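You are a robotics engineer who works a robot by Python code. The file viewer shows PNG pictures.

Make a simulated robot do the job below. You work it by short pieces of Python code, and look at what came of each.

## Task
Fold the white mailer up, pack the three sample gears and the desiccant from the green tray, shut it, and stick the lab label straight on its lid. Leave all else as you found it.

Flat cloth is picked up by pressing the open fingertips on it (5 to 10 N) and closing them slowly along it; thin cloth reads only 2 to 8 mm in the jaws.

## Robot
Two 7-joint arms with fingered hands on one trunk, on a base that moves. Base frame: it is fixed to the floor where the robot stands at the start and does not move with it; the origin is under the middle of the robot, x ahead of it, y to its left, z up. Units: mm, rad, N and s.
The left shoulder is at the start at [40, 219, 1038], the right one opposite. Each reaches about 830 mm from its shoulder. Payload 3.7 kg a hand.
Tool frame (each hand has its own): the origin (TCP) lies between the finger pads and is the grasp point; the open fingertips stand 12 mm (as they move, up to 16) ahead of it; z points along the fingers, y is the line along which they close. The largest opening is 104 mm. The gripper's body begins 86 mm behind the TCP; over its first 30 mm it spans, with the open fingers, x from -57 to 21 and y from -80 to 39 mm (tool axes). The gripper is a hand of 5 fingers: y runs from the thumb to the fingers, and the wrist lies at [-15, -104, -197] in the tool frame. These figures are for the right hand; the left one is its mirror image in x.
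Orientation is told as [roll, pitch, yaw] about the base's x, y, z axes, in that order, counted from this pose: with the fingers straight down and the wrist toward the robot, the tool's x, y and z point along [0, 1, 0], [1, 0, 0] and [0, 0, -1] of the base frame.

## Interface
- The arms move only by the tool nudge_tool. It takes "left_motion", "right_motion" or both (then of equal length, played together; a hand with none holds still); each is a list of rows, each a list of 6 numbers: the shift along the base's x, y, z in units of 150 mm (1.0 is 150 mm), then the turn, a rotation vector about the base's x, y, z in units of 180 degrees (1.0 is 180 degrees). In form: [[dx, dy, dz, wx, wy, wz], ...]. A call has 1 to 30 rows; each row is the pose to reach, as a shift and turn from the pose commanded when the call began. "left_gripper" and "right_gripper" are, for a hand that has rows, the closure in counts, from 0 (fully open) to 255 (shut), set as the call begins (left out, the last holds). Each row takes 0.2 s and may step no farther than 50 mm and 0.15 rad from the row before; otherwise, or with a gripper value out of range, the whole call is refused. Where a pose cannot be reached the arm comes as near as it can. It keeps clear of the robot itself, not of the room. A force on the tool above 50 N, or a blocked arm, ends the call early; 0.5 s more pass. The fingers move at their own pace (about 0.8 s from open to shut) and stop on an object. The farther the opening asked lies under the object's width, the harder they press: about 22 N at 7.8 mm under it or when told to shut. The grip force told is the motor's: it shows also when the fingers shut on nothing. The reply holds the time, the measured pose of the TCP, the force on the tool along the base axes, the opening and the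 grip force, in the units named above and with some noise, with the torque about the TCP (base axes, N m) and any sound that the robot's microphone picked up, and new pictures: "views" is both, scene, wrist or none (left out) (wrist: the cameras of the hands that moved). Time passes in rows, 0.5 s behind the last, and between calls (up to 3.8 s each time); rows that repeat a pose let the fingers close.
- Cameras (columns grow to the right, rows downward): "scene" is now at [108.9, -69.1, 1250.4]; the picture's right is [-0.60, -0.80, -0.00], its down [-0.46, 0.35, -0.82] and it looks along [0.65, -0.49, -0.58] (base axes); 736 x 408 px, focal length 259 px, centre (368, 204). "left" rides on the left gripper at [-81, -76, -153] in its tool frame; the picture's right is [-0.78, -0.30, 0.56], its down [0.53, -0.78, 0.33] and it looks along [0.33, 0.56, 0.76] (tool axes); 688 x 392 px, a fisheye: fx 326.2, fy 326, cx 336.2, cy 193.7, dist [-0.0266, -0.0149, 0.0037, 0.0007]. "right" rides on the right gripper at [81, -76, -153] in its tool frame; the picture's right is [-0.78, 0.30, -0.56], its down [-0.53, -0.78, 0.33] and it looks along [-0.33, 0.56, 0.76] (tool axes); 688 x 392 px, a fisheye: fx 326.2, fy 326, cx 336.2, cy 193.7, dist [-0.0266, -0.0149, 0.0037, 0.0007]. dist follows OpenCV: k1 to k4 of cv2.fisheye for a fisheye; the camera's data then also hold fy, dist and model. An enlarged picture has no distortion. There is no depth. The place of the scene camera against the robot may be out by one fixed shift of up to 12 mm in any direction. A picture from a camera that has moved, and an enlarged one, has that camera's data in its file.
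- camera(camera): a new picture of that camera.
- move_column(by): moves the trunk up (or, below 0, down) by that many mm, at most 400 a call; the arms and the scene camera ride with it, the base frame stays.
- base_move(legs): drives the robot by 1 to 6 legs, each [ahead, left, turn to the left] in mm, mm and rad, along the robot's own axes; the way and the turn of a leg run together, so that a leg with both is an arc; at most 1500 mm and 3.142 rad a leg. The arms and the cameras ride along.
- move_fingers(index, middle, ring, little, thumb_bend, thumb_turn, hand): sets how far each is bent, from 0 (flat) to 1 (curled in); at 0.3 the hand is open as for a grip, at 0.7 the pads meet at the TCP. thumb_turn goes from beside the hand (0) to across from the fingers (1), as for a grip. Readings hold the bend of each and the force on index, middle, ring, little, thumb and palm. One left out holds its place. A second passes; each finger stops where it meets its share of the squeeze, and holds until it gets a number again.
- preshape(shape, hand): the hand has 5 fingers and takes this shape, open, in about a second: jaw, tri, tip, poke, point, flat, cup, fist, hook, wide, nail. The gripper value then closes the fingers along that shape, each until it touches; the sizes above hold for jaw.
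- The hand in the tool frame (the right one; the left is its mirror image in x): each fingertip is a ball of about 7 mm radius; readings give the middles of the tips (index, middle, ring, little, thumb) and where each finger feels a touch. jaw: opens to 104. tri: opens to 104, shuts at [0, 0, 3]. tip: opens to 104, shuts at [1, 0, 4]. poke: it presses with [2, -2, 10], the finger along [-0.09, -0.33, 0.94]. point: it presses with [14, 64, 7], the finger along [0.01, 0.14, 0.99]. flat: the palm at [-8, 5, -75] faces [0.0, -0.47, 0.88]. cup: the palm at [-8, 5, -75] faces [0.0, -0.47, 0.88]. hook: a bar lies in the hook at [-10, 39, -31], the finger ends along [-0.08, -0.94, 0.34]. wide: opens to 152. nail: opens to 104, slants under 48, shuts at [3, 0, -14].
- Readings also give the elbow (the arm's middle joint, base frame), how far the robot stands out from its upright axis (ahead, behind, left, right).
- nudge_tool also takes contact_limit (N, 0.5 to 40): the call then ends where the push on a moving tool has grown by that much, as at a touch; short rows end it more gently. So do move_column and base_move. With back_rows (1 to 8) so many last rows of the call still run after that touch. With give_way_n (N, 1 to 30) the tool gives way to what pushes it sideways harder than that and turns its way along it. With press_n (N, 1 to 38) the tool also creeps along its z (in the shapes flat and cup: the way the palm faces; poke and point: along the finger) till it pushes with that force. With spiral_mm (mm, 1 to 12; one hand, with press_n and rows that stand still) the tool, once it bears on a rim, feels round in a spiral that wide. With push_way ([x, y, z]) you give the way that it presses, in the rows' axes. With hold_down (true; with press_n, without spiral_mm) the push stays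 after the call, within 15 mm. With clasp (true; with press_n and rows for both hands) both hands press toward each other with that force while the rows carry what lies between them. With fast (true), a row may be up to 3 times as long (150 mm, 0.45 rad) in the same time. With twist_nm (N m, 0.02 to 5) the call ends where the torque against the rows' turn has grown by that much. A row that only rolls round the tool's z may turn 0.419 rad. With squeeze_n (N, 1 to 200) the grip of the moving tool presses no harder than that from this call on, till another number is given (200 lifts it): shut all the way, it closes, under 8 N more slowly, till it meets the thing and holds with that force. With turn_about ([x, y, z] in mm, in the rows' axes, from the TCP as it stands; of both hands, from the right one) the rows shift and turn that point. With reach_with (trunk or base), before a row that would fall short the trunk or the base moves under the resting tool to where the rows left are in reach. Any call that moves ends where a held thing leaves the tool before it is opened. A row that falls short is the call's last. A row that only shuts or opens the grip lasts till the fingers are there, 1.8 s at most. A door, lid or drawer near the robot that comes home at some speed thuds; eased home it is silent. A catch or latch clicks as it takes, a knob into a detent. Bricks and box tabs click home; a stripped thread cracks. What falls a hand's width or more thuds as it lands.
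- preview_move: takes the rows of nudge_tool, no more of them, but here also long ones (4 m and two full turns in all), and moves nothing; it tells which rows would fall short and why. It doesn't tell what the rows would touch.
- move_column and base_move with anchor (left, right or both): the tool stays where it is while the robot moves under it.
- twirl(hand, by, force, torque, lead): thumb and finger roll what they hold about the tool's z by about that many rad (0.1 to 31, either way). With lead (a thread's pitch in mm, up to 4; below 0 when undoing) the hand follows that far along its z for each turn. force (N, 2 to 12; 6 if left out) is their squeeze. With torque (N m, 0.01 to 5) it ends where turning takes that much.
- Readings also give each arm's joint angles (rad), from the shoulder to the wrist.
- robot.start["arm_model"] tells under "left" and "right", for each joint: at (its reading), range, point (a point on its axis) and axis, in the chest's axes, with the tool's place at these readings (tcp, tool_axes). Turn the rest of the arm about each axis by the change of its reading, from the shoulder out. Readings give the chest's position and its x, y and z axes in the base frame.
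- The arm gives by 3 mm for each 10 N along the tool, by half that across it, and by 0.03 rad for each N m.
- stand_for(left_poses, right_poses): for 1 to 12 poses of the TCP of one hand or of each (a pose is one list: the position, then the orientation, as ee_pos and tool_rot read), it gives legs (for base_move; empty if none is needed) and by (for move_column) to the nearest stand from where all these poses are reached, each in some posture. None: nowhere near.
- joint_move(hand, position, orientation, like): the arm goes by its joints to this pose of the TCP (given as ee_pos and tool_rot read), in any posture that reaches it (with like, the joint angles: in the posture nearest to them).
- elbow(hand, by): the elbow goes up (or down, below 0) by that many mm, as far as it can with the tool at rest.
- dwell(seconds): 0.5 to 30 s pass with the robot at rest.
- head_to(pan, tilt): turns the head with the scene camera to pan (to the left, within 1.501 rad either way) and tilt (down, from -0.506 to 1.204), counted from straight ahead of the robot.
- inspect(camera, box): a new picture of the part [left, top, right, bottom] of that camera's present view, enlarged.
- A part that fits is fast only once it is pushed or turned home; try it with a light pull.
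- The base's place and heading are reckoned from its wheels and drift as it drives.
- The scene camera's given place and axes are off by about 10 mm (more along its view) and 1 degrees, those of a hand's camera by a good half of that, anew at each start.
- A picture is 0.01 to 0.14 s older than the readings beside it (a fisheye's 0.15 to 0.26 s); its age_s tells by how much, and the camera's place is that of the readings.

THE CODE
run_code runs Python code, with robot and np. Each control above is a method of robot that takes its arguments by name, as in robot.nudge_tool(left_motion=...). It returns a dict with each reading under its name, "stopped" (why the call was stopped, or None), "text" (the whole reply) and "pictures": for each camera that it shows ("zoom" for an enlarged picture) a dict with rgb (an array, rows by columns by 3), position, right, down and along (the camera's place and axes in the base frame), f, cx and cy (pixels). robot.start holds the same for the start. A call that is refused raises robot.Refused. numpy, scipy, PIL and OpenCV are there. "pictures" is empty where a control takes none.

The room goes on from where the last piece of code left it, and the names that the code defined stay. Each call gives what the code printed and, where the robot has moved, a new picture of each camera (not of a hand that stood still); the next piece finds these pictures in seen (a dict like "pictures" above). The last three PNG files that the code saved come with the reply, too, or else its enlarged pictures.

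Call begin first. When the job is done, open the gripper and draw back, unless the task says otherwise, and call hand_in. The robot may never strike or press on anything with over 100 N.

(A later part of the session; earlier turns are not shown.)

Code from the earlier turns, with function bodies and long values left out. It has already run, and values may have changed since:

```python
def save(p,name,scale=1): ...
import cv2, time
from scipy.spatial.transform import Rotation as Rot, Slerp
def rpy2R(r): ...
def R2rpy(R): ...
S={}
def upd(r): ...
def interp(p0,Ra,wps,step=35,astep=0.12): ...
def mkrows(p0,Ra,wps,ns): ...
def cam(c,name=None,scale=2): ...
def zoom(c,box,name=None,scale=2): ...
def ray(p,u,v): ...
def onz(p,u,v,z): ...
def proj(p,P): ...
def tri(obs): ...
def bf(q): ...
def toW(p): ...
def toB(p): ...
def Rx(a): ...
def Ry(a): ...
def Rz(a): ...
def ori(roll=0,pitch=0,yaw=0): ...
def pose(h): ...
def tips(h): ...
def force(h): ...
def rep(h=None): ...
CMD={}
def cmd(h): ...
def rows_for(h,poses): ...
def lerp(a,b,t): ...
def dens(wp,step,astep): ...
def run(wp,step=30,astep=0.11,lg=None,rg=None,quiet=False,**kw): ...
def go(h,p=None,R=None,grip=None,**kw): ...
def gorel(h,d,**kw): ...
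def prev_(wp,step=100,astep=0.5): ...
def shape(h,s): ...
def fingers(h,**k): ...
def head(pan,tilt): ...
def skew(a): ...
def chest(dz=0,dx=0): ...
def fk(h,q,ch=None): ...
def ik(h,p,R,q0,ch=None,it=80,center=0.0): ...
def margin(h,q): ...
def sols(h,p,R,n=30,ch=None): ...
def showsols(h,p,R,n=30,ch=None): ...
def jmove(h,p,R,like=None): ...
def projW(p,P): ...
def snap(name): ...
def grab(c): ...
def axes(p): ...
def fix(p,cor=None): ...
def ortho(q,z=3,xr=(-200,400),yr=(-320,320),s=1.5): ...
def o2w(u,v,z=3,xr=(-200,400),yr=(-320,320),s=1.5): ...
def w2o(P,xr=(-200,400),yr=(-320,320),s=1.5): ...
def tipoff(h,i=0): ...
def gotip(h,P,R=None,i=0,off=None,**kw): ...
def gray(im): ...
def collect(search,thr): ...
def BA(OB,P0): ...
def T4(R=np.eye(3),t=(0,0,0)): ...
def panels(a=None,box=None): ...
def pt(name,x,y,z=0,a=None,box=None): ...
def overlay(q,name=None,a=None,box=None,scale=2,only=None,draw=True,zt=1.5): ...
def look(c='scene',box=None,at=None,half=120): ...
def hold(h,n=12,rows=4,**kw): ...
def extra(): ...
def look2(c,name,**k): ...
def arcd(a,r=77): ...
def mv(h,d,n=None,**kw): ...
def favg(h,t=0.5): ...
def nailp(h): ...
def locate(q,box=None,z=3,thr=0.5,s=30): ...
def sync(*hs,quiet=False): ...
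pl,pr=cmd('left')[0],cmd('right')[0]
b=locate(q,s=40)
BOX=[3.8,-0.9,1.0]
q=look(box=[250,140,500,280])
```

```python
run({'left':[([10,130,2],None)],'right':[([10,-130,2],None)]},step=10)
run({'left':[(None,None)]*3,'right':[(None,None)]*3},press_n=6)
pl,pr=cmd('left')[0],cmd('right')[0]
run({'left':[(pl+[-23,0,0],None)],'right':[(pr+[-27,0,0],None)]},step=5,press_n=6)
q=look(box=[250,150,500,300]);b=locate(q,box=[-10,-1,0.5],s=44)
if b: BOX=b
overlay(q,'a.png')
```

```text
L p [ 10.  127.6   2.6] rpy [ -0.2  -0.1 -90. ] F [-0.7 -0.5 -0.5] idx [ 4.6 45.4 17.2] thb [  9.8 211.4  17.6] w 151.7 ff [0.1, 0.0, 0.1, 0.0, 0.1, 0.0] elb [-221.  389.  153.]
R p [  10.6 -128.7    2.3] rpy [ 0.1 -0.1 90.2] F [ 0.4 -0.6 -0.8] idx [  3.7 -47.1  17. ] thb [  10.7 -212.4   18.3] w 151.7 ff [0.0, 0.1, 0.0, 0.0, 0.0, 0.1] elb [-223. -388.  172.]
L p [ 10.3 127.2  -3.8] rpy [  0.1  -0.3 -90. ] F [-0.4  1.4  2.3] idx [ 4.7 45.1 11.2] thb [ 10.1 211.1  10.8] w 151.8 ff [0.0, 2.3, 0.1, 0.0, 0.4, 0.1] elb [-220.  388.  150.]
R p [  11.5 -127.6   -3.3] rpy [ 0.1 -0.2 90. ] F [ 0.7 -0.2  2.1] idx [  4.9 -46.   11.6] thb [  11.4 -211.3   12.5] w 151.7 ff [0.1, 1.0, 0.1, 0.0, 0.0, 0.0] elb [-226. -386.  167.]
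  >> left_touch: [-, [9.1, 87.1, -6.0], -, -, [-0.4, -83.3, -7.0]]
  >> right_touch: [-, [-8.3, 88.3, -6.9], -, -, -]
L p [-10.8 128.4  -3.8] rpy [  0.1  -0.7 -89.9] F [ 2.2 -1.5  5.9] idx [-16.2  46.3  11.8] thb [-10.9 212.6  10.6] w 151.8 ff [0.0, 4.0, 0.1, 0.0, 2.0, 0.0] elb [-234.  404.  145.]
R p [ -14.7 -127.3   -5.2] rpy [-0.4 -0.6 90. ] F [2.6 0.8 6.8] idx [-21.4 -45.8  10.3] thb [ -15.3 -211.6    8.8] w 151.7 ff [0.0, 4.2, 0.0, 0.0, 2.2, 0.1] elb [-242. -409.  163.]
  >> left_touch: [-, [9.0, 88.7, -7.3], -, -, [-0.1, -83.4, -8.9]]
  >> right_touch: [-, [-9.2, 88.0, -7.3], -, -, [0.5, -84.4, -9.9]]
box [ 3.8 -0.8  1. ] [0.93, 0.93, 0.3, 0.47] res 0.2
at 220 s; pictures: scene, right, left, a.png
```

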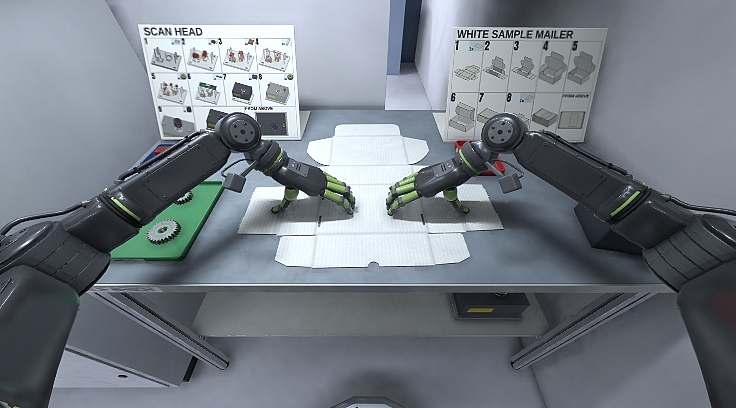

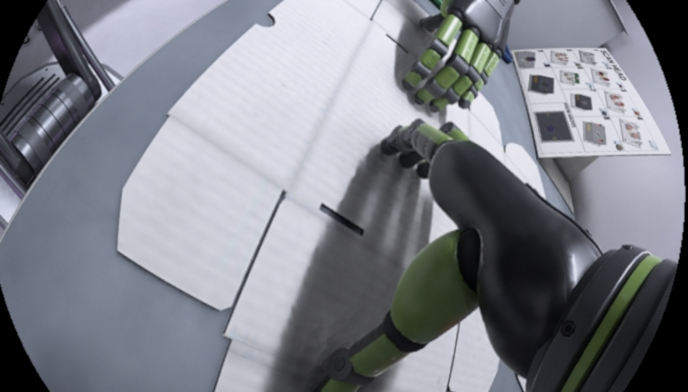

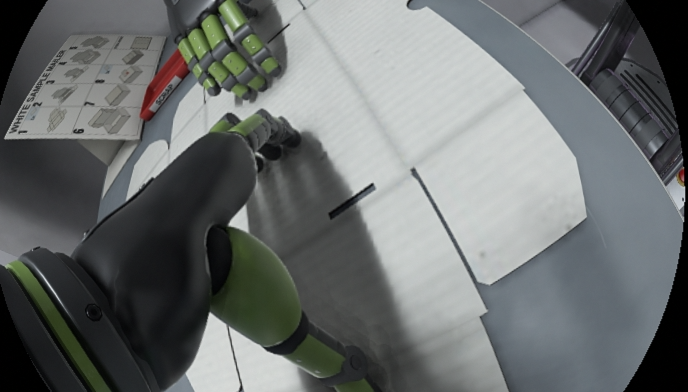

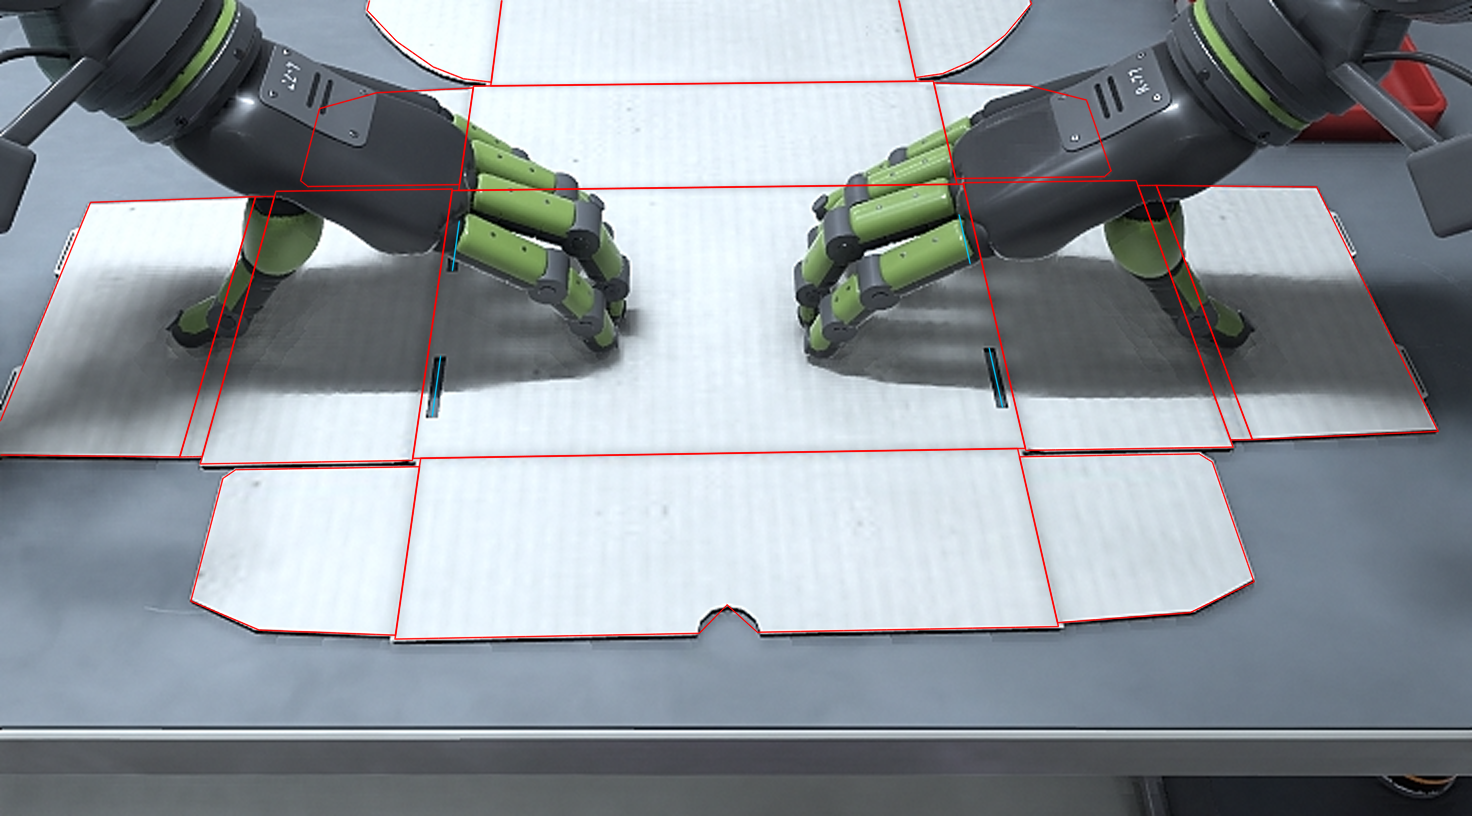

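```python
run({'left':[([-10,160,70],ori(0,0,-70))],'right':[([-10,-160,70],ori(0,0,70))]})
shape('left','point');shape('right','point');upd(robot.dwell(seconds=1))
def tp(h,P,R,i=0,off=None): return (np.array(P,float)-R@(tipoff(h,i) if off is None else np.array(off)),R)
RL,RR=ori(0,0,-35),ori(0,0,35)
run({'left':[tp('left',[92,225,30],RL)],'right':[tp('right',[97,-222,30],RR)]});sync('left','right')
q=look(box=[200,110,540,280]);overlay(q,'a.png')
```

```text
L p [-10.5 160.9  65.3] rpy [  0.2   0.6 -70.3] F [ 0.1  0.9 -0.2] idx [12.  81.5 79. ] thb [-38.5 240.2  81.3] w 151.8 ff [0.0, 0.1, 0.1, 0.0, 0.0, 0.1] elb [-252.  443.  179.]
R p [ -11.8 -160.1   66.4] rpy [ 0.3  0.5 70.2] F [0.3 0.2 0.6] idx [  9.8 -81.   80.3] thb [ -41.2 -239.4   81.7] w 151.4 ff [0.1, 0.0, 0.0, 0.1, 0.1, 0.1] elb [-257. -439.  195.]
point [0.27, 0.96, 0.96, 0.96, 0.97, 0.56] [[-14.1, 65.6, -0.8], [10.1, -8.2, -52.4], [24.4, -10.8, -56.8], [36.5, -10.6, -60.6], [-18.9, 34.2, -27.4]]
point [0.27, 0.99, 0.98, 0.95, 0.97, 0.58] [[13.3, 64.5, -1.0], [-10.0, -7.6, -54.6], [-24.0, -9.8, -59.2], [-38.2, -11.1, -59.9], [18.2, 32.7, -27.4]]
L p [ 47.9 273.3  22.9] rpy [ -0.2   1.  -35.6] F [-0.1  0.1 -0.1] idx [ 89.9 225.5  22.2] thb [ 63.8 239.7  49.8] w 96.2 ff [0.0, 0.1, 0.0, 0.0, 0.1, 0.0] elb [-287.  470.  172.]
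R p [  51.2 -270.6   27.8] rpy [ 0.5  0.7 34.9] F [-0.2  0.7 -0.4] idx [  94.2 -224.    27. ] thb [  66.6 -238.5   55. ] w 0.1 ff [0.0, 0.0, 0.0, 0.0, 0.1, 0.1] elb [-288. -462.  191.]
L p [ 49.2 270.5  31.1] rpy [ -0.   -0.1 -34.5] F [-0.1 -0.2 -0.4] idx [ 92.  223.6  31.5] thb [ 65.2 237.4  58.6] w 96.2 ff [0.1, 0.0, 0.0, 0.0, 0.1, 0.1] elb [-288.  474.  175.]
R p [  53.4 -268.5   28.8] rpy [-0.1  0.1 35. ] F [-0.2  0.2 -0.1] idx [  96.3 -221.8   28.6] thb [  68.3 -236.4   56.2] w 0.1 ff [0.0, 0.0, 0.0, 0.0, 0.0, 0.1] elb [-290. -462.  190.]
at 228 s; pictures: scene, right, left, a.png
```

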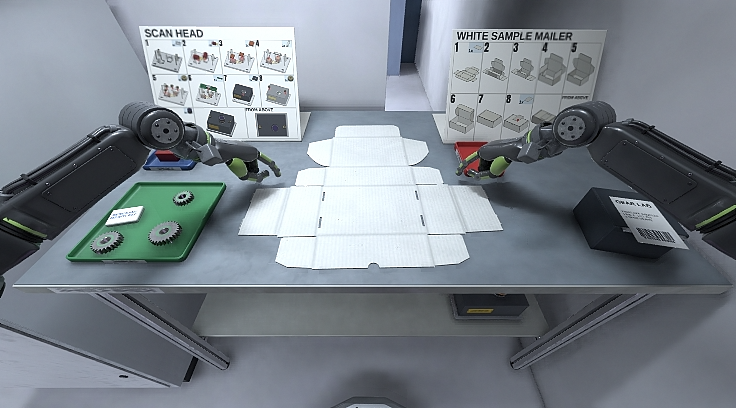

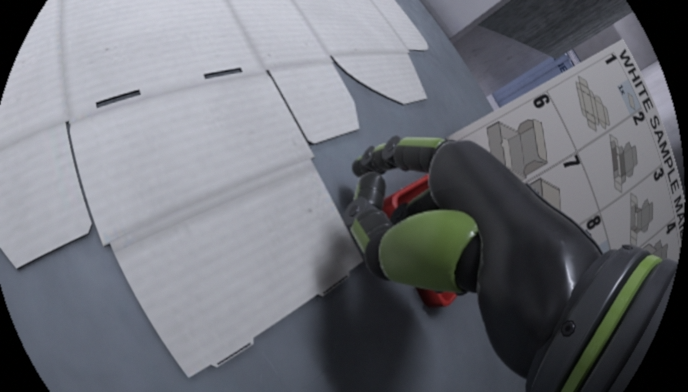

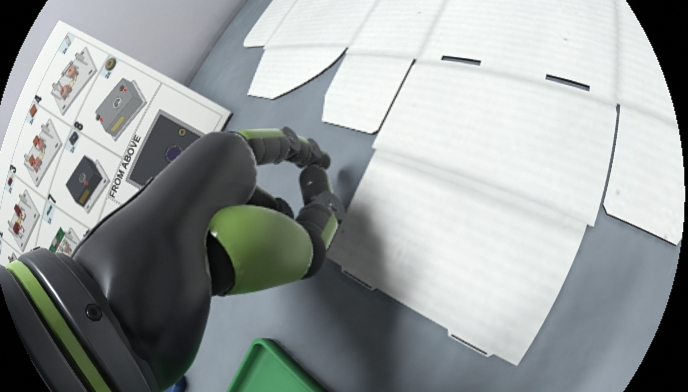

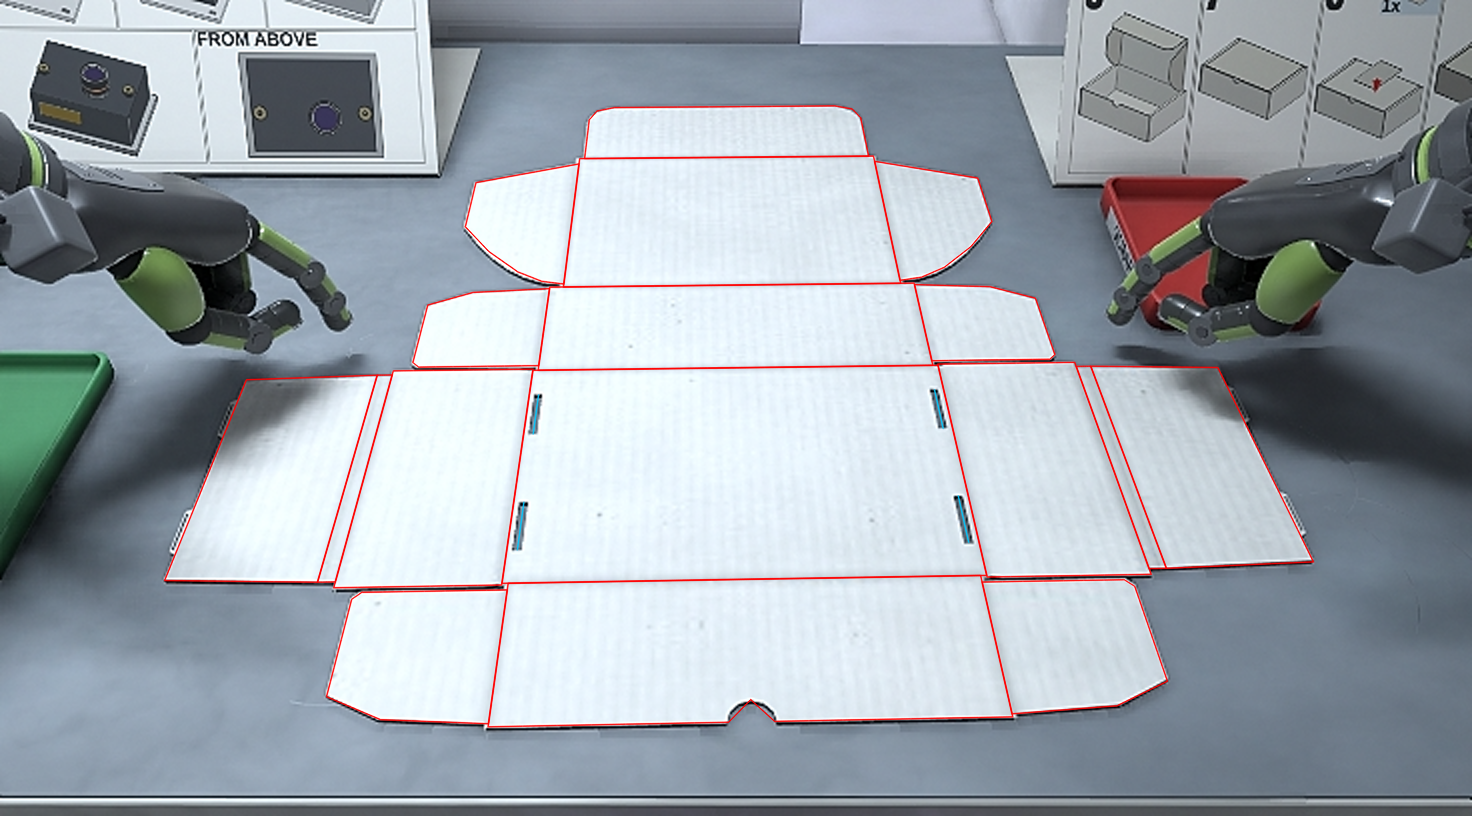

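```python
run({'left':[tp('left',[92,225,10],RL)],'right':[tp('right',[97,-222,10],RR)]},step=10)
run({'left':[(None,None)]*4,'right':[(None,None)]*4},press_n=2.5)
tl,tr=tips('left')[0],tips('right')[0];pl,pr=cmd('left')[0],cmd('right')[0]
run({'left':[(pl+[13-tl[0],0,0],None)],'right':[(pr+[13-tr[0],0,0],None)]},step=5,press_n=2.5)
q=look(box=[220,130,520,310]);b=locate(q,box=[-66,-1,0],s=44)
if b: BOX=b
overlay(q,'a.png')
```

```text
L p [ 49.6 271.1  11.6] rpy [ -0.   -0.1 -34.5] F [0.6 0.6 0.6] idx [ 92.4 224.1  12. ] thb [ 65.6 238.   39.1] w 96.2 ff [0.0, 0.0, 0.0, 0.0, 0.1, 0.0] elb [-290.  473.  170.]
R p [  54.  -268.6   10.1] rpy [-0.1  0.1 35. ] F [0.1 0.6 0.2] idx [  96.9 -221.9    9.9] thb [  68.9 -236.4   37.5] w 0.1 ff [0.0, 0.0, 0.0, 0.0, 0.0, 0.0] elb [-291. -462.  186.]
L p [ 49.4 271.3   8.2] rpy [ -0.   -0.1 -34.5] F [-0.   0.5  0.2] idx [ 92.2 224.4   8.6] thb [ 65.4 238.2  35.7] w 96.2 ff [0.0, 0.0, 0.0, 0.0, 0.0, 0.0] elb [-289.  473.  171.]
R p [  54.1 -267.5    7. ] rpy [-0.1 -0.1 35. ] F [-0.1  0.1  1.9] idx [  97.  -220.8    6.9] thb [  69.  -235.4   34.5] w 0.1 ff [1.2, 0.0, 0.0, 0.0, 0.1, 0.0] elb [-289. -464.  184.]
  >> right_touch: [[14.1, 63.2, 5.6], -, -, -, -]
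L p [-28.2 268.4   5.7] rpy [  0.1  -0.7 -34.3] F [ 2.  -0.   5.5] idx [ 16.  221.5   5.9] thb [-12.4 235.5  33.5] w 0.0 ff [5.4, 0.1, 0.0, 0.2, 0.1, 0.0] elb [-350.  510.  183.]
R p [ -28.1 -268.     4.5] rpy [-0.2 -0.6 34.7] F [ 3.9 -0.2  4.1] idx [  16.2 -221.4    5. ] thb [ -13.3 -236.1   32.3] w 0.1 ff [4.4, 0.0, 0.0, 0.0, 0.1, 0.0] elb [-355. -502.  192.]
  >> left_touch: [[-14.4, 64.1, 5.9], -, -, -, -]
  >> right_touch: [[14.6, 63.3, 5.5], -, -, -, -]
box [-64.1  -0.2   0.2] [0.94, 0.93, 0.93, 0.91] res 0.3
at 234 s; pictures: scene, right, left, a.png
```

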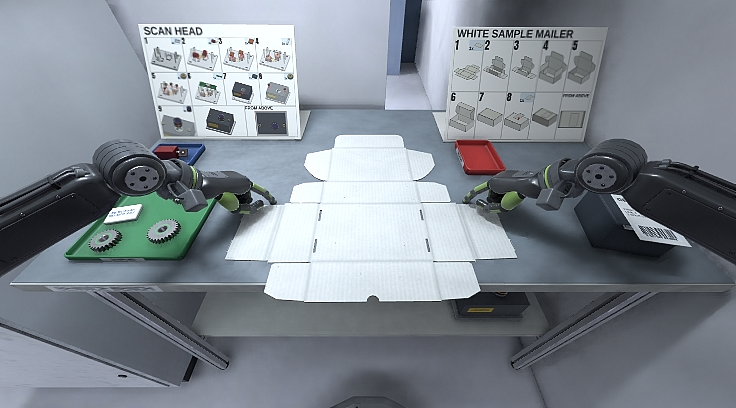

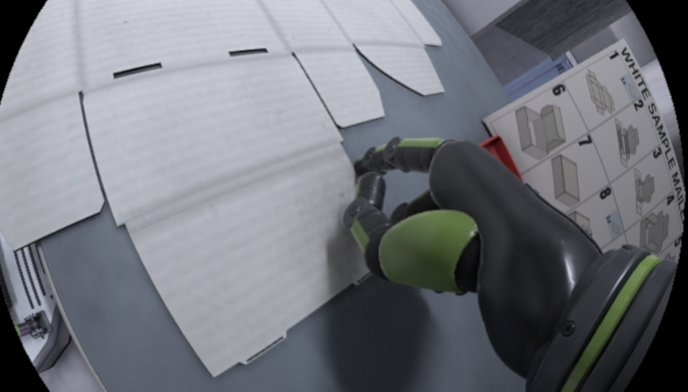

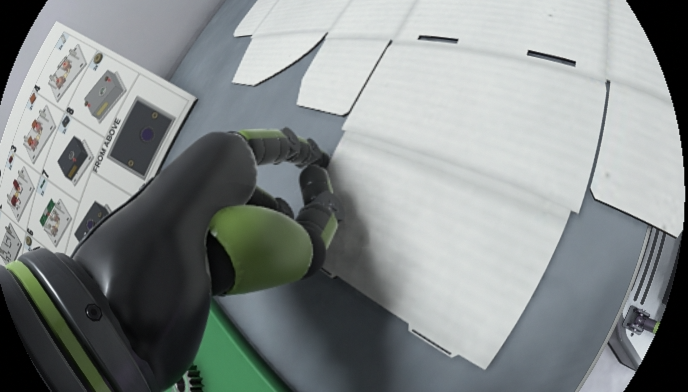

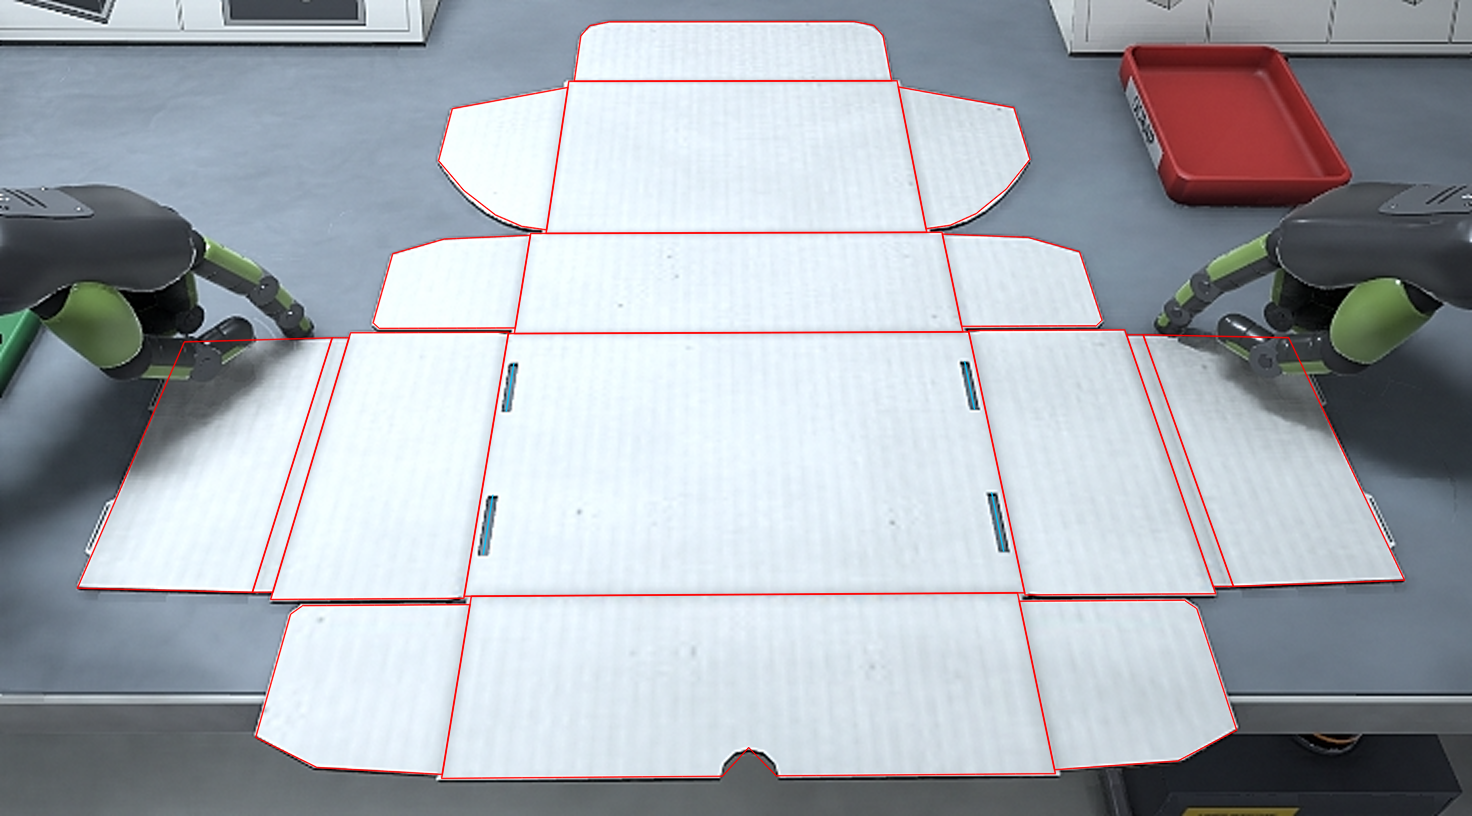

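```python
run({'left':[(cmd('left')[0]+[6,0,10],None),([-50,200,80],ori(0,0,-70))],'right':[(cmd('right')[0]+[6,0,10],None),([-100,-200,90],ori(0,0,35))]})
shape('left','wide');shape('right','nail')
go('right',grip=150,quiet=True);go('right',quiet=True)
fingers('right',index=0.05,middle=0.05,ring=0.05,little=0.05);upd(robot.dwell(seconds=1.5));print(S['right_fingertips'])
go('left',[-60,130,25],ori(0,0,-90));sync('left')
RT=ori(0,-20,30)
print(prev_({'right':[tp('right',[-238,-50,50],RT,4),tp('right',[-238,-50,-16],RT,4),tp('right',[-207,-50,-16],RT,4)]}))
```

```text
L p [-51.  199.3  75.1] rpy [  0.3   0.7 -70.5] F [0.9 0.9 0.3] idx [-44.  136.5  74.4] thb [-57.5 162.7 102. ] w 96.1 ff [0.0, 0.1, 0.0, 0.0, 0.0, 0.0] elb [-291.  477.  187.]
R p [-100.8 -200.2   88.6] rpy [ 0.2  0.5 35.3] F [ 0.1 -0.3 -0.1] idx [ -59.1 -153.2   87.7] thb [ -85.9 -168.   115.9] w 0.1 ff [0.0, 0.1, 0.1, 0.0, 0.0, 0.0] elb [-351. -502.  218.]
wide [0.14, 0.21, 0.21, 0.14, 0.0, 0.83] [[-6.5, 82.2, -13.7], [11.0, 75.1, -8.6], [27.9, 73.3, -11.1], [45.1, 68.5, -28.2], [-2.9, -78.8, -9.9]]
nail [0.3, 0.93, 0.96, 0.98, 0.33, 0.97] [[1.4, 57.9, 1.8], [-9.3, -4.4, -46.9], [-24.5, -8.2, -56.8], [-36.2, -9.4, -63.3], [1.2, -55.0, 3.7]]
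[0.39, 0.79, 0.81, 0.83, 0.41, 1.0] [[8.1, 50.9, -7.4], [-10.2, 6.6, -24.5], [-26.7, 2.0, -32.6], [-38.6, -3.1, -42.1], [1.3, -28.6, -14.6]] [0.0, 0.1, 0.0, 0.0, 0.1, 0.1]
[[10.2, 77.2, -11.3], [-10.1, 51.1, -7.3], [-29.3, 41.0, -12.7], [-41.9, 31.6, -24.7], [1.3, -28.6, -14.6]]
L p [-60.8 131.9  22.4] rpy [ -0.3   0.6 -90.5] F [-0.1  0.9  0.4] idx [-67.5  48.8  35.3] thb [-59.6 215.7  40.6] w 152.0 ff [0.1, 0.0, 0.0, 0.0, 0.0, 0.1] elb [-252.  433.  156.]
L p [-60.2 129.9  25.3] rpy [  0.2   0.2 -90. ] F [-0.2  0.1 -0.6] idx [-66.3  46.9  38.8] thb [-60.  213.9  42.9] w 152.0 ff [0.1, 0.1, 0.1, 0.1, 0.0, 0.0] elb [-253.  434.  154.]
right hand would fall short: row 2, 3, 4, 5 (row 2: joint 4 at its end (1 is at the shoulder); short by 40.0 mm and 0.07 rad; the last pose is in reach with the trunk moved by 50.0 mm; with reach_with the robot looks for a place from which the rows are in reach)
right fingertips at the last pose, as now bent (base frame): [[485.0, 130.0, 846.0], [503.0, 117.0, 840.0], [508.0, 95.0, 841.0], [502.0, 66.0, 849.0], [401.0, 54.0, 802.0]]
at 246 s; pictures: scene, right, left
```

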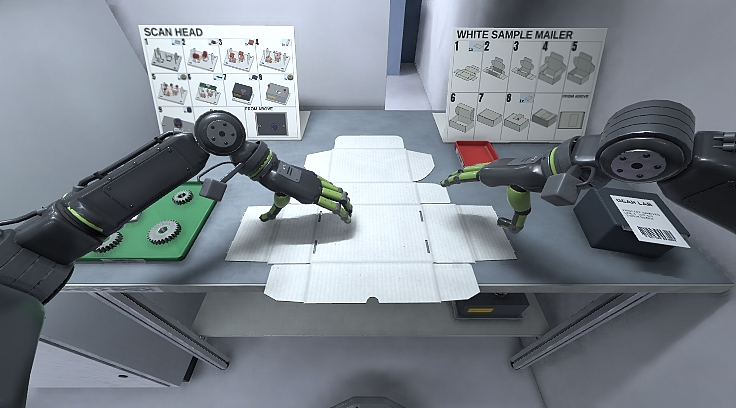

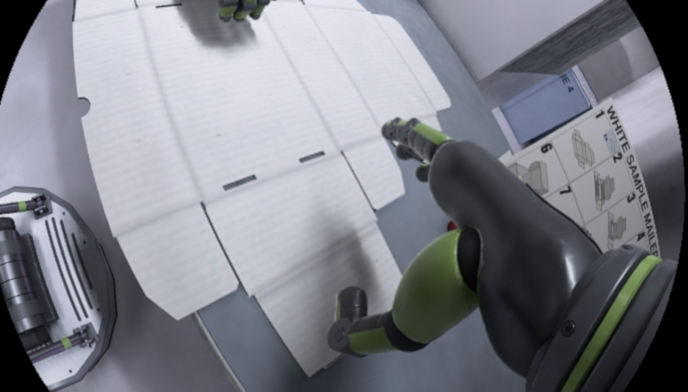

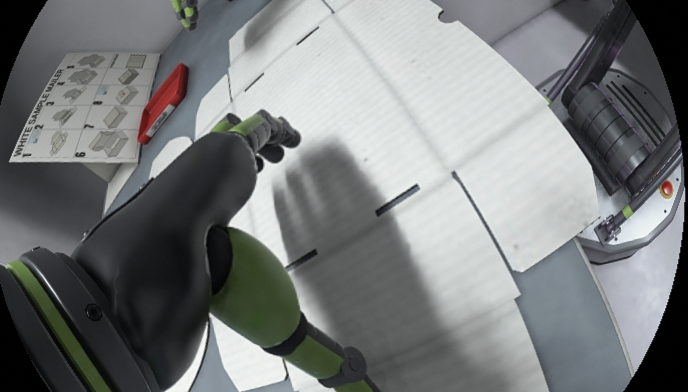

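```python
def column(by,**k):
    upd(robot.move_column(by=by,**k));CMD.clear();print('chest',chest()[0].round(0),S['trunk travel left (down, up)'],S['stopped'])
column(80);upd(robot.dwell(seconds=1));print(S['right_fingertips'],S['right_bend'])
print(prev_({'right':[tp('right',[-238,-50,50],RT,4),tp('right',[-238,-50,-16],RT,4),tp('right',[-207,-50,-16],RT,4)]}))
```

```text
chest [-519.    4.  314.] [-371.0, 101.0] None
[[10.0, 90.4, -19.2], [-11.2, 99.9, -13.2], [-32.2, 92.3, -18.0], [-51.7, 72.9, -33.2], [0.8, -29.5, -14.8]] [0.05, 0.05, 0.05, 0.05, 0.4, 1.0]
right hand would fall short: row 2, 3, 4 (row 2: joint 4 at its end (1 is at the shoulder); short by 43.0 mm and 0.07 rad; another posture of the arm reaches the last pose; with reach_with the robot looks for a place from which the rows are in reach)
right fingertips at the last pose, as now bent (base frame): [[487.0, 130.0, 850.0], [509.0, 119.0, 847.0], [514.0, 96.0, 849.0], [508.0, 67.0, 857.0], [403.0, 55.0, 804.0]]
at 249 s; pictures: scene, right, left
```

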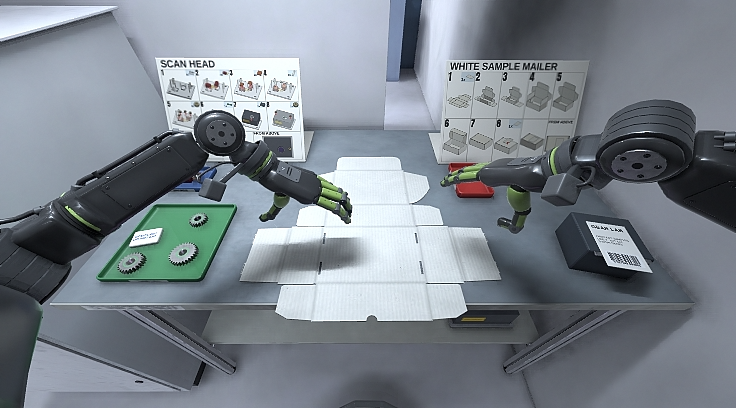

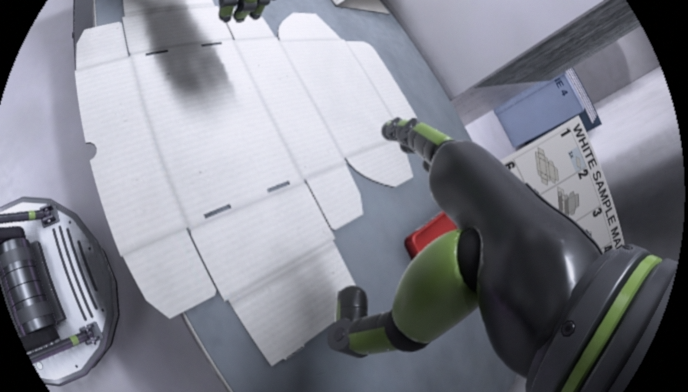

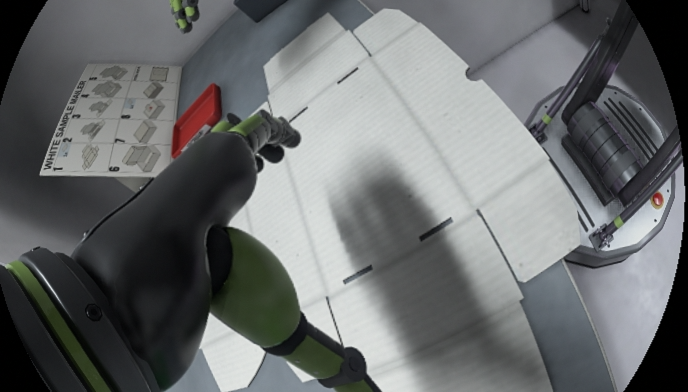

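```python
def drive(legs,**k):
    upd(robot.base_move(legs=legs,**k));CMD.clear();print('chest',chest()[0].round(0),S['robot x, y, heading'],S['stopped'])
drive([[-70,0,0]])
def chk(wp,step=40,astep=0.2):
    D=dens(wp,step,astep)
    for h in D:
        q=np.array(S[h+'_joint angles']);worst=(9,);me=0;ey=0
        for i,(p,R) in enumerate(D[h]):
            q,e=ik(h,p,R,q,center=0.15);m=margin(h,q);me=max(me,e);ey=max(ey,abs(fk(h,q)[2][3][1]))
            if m.min()<worst[0]: worst=(round(m.min(),2),int(m.argmin())+1,i,len(D[h]))
        print(h,'min margin,joint,row',worst,'err',round(me,3),'elbow|y|',round(ey),'q',q.round(2))
wp={'right':[tp('right',[-238,-50,50],RT,4),tp('right',[-238,-50,-16],RT,4),tp('right',[-207,-50,-16],RT,4)]}
chk(wp);print(prev_(wp))
head(0,0.8)
q=look(box=[240,140,500,290]);b=locate(q,s=30)
if b: BOX=b
overlay(q,'a.png')
```

```text
chest [-590.    6.  314.] [13.5, 67.6, 0.096] None
right min margin,joint,row (np.float64(0.07), 4, 4, 9) err 0.0 elbow|y| 496 q [ 0.59  0.71 -1.2   2.19  0.05 -1.    0.94]
every row is in reach
right fingertips at the last pose, as now bent (base frame): [[486.0, 131.0, 848.0], [508.0, 119.0, 845.0], [513.0, 97.0, 847.0], [506.0, 67.0, 855.0], [402.0, 56.0, 802.0]]
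box [-65.2  -0.4   0.2] [0.91, 0.91, 0.93, 0.8] res 0.3
at 251 s; pictures: scene, right, left, a.png
```

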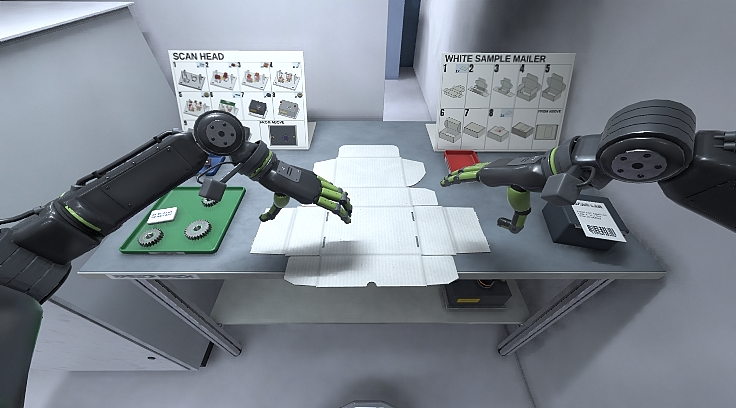

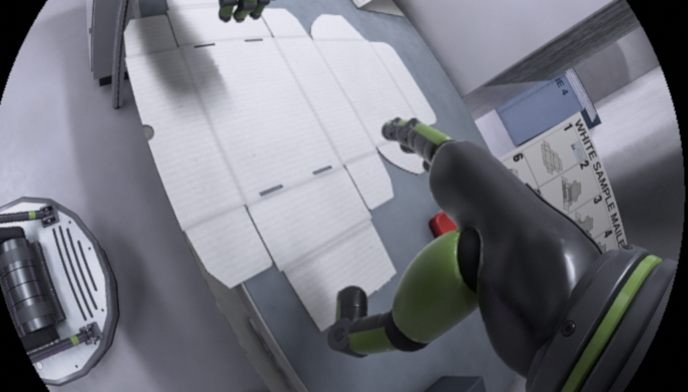

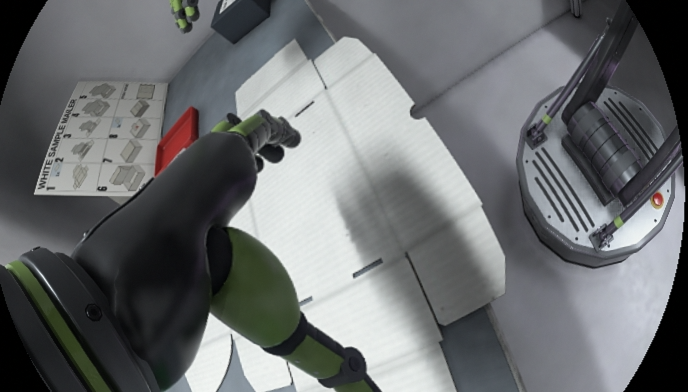

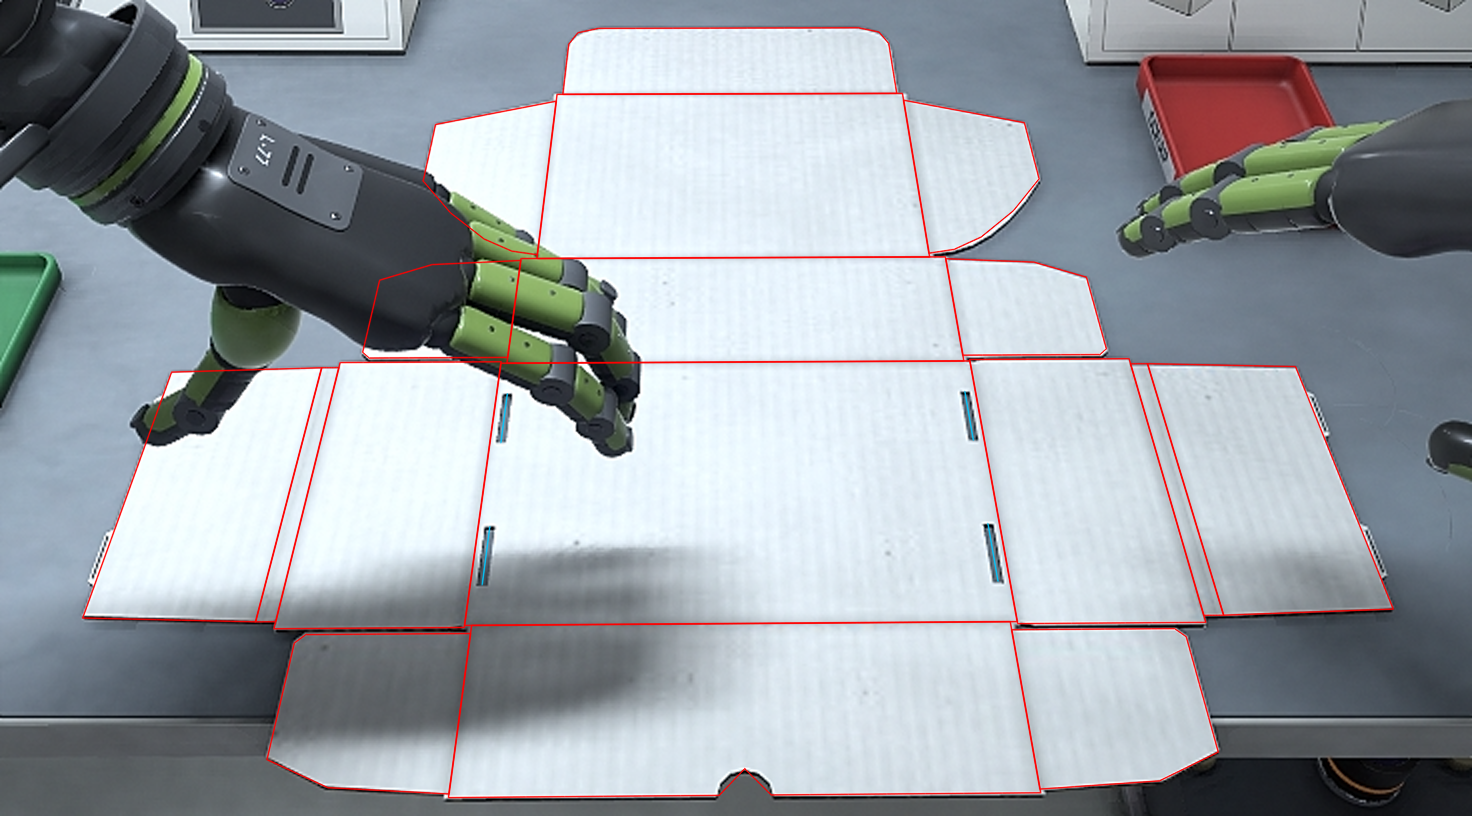

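```python
go('left',[-62,135,25],ori(0,0,-90),quiet=True);sync('left',quiet=True);go('left',[-62,135,0],quiet=True);hold('left',20)
RT=ori(0,-20,8)
run({'right':[tp('right',[-240,-50,60],RT,4),tp('right',[-240,-50,-17],RT,4)]});sync('right')
gotip('right',[-209,-50,-17],RT,4,step=8,contact_limit=4)
def fpos(a,r=67,off=10,y=-50):
    a=np.radians(a);return np.array([BOX[0]-76.5-r*np.cos(a)-off*np.sin(a),y,2+r*np.sin(a)-off*np.cos(a)])
def meas(h,a):
    F=favg(h);a=np.radians(a);return F
LOG=[]
toff=tipoff('right',4)
for a in(0,5,10,15,20,30):
    gotip('right',fpos(a),RT,off=toff,step=5,quiet=True);F=favg('right');t=tips('right')[4]
    print(a,F.round(2),t.round(1),S['right_finger forces'][4],force('left').round(1))
q=look(at=[-140,40,20],half=130);overlay(q,'a.png',a={'front':30},only=['front','eFL','eFR','base'])
```

```text
L p [-61.1 136.7  -5.5] rpy [  0.4  -1.  -90. ] F [-1.3  3.4 18.8] idx [-66.9  54.5  10.5] thb [-61.  221.   10.4] w 152.0 ff [0.3, 9.3, 0.1, 0.1, 9.5, 0.1] elb [-305.  391.  190.]
  >> left_touch: [-, [9.0, 89.2, -7.5], -, -, [-0.3, -84.1, -11.8]]
R p [-205.1  -45.7  -19.8] rpy [ -0.  -20.2   8. ] F [-0.   0.5 -0.4] idx [-129.1  -24.8   29.4] thb [-237.7  -49.5  -16.1] w 105.8 ff [0.0, 0.0, 0.0, 0.0, 0.0, 0.0] elb [-344. -376.  138.]
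  >> left_touch: [-, [8.9, 88.1, -7.1], -, -, [0.0, -84.5, -9.9]]
R p [-208.8  -47.6  -21.4] rpy [  0.1 -20.2   8. ] F [0.1 0.1 0. ] idx [-132.7  -26.7   27.8] thb [-241.3  -51.4  -17.7] w 105.8 ff [0.0, 0.0, 0.0, 0.0, 0.0, 0.0] elb [-347. -377.  137.]
  >> left_touch: [-, [7.9, 88.3, -7.2], -, -, [0.0, -84.0, -10.8]]
R p [-178.4  -46.3  -21.4] rpy [ -0.  -20.2   8. ] F [ 0.3 -0.7 -0.4] idx [-102.4  -25.5   27.8] thb [-211.   -50.1  -17.7] w 105.8 ff [0.0, 0.0, 0.0, 0.0, 0.0, 0.1] elb [-338. -378.  144.]
  >> left_touch: [-, [8.3, 87.6, -7.1], -, -, [-0.1, -84.8, -10.8]]
0 [-0.55 -0.44  0.1 ] [-211.1  -50.1   -9.2] 0.0 [-2.1 -0.2 18.4]
5 [ 0.36  0.46 -1.  ] [-211.9  -49.2   -1.8] 1.1 [-2.7  0.3 19.4]
10 [-0.32 -0.16 -2.4 ] [-212.6  -49.3    1.5] 1.8 [-2.2  0.5 21.4]
15 [-0.52 -0.14 -2.6 ] [-210.5  -49.     6.2] 3.0 [-2.9  1.9 21.1]
20 [-0.53 -0.24 -2.8 ] [-210.7  -49.1   11.4] 3.4 [-3.   2.1 20.9]
30 [-0.7  -0.83 -3.4 ] [-209.5  -50.    23.1] 4.2 [-2.2  1.6 21. ]
at 272 s; pictures: scene, right, left, a.png
```

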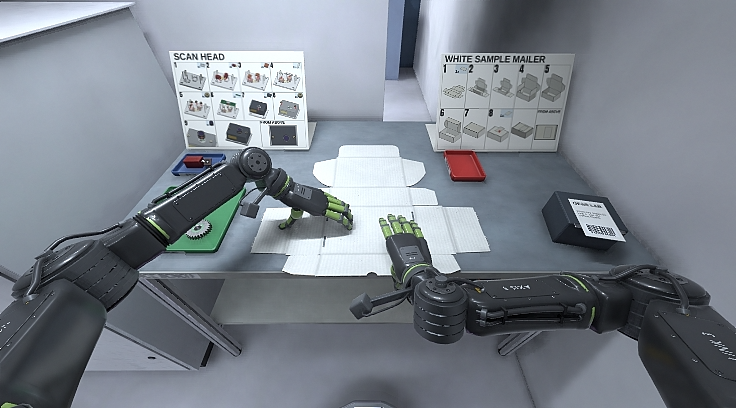

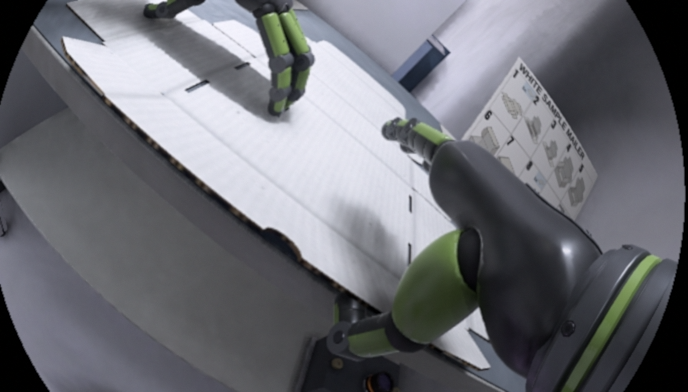

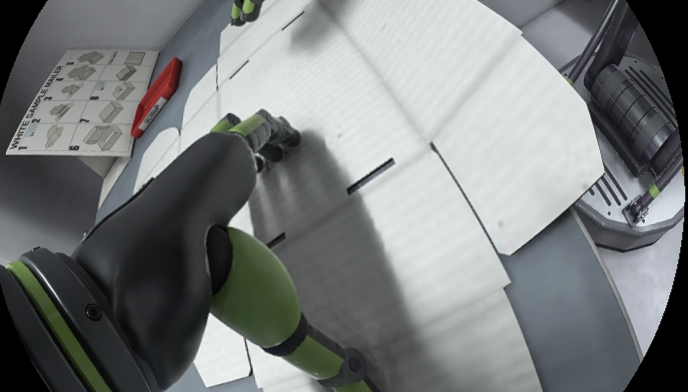

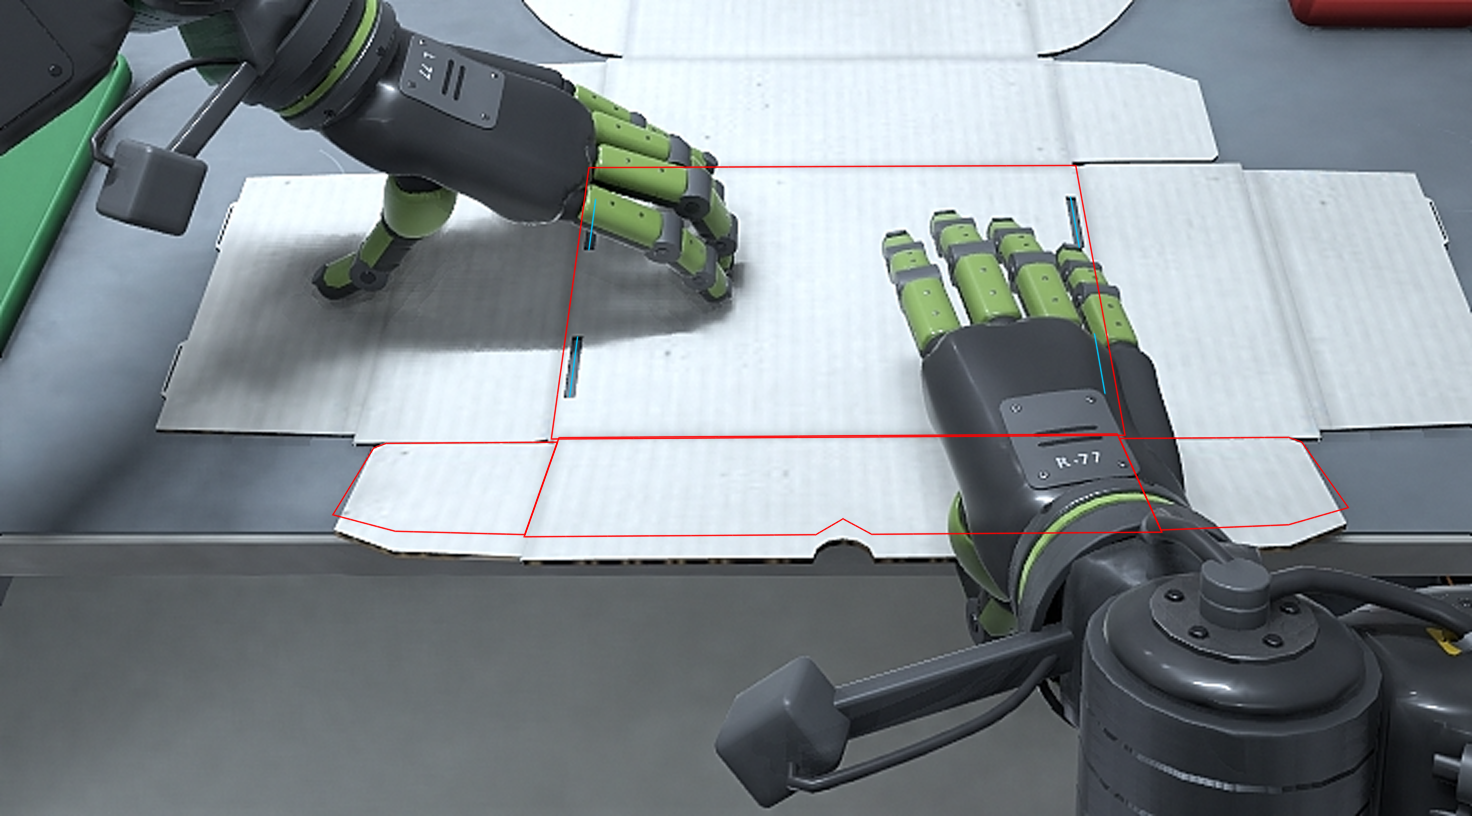

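```python
for a in(40,50,60,75,90):
    RT=ori(0,-20+(a-30)/60*10,8)
    gotip('right',fpos(a,r=64),RT,off=toff,step=5,quiet=True);F=favg('right');t=tips('right')[4]
    print(a,F.round(2),t.round(1),S['right_finger forces'],force('left').round(1))
    if S['right_finger forces'][4]>10: break
q=look(at=[-140,40,20],half=130);overlay(q,'a.png',a={'front':a},only=['front','eFL','eFR','base'])
```

```text
40 [-2.83 -0.98 -3.5 ] [-202.3  -48.9   30.7] [0.1, 0.1, 0.0, 0.1, 4.4, 0.0] [-1.7  2.2 22.4]
50 [-2.75 -1.19 -4.  ] [-196.6  -49.9   42. ] [0.0, 0.0, 0.1, 0.1, 4.1, 0.0] [-1.3  1.3 20.2]
60 [-2.76  0.52 -2.9 ] [-187.   -49.8   49.4] [0.1, 0.0, 0.0, 0.1, 4.1, 0.1] [-1.   1.1 19.6]
75 [-2.99  0.24 -1.6 ] [-172.5  -49.6   58. ] [0.0, 0.1, 0.0, 0.0, 3.8, 0.0] [-2.2  1.1 19. ]
90 [-3.35 -0.22 -0.9 ] [-156.3  -48.7   64.1] [0.0, 0.1, 0.1, 0.0, 3.5, 0.1] [-1.7  0.2 19.3]
at 280 s; pictures: scene, right, a.png
```

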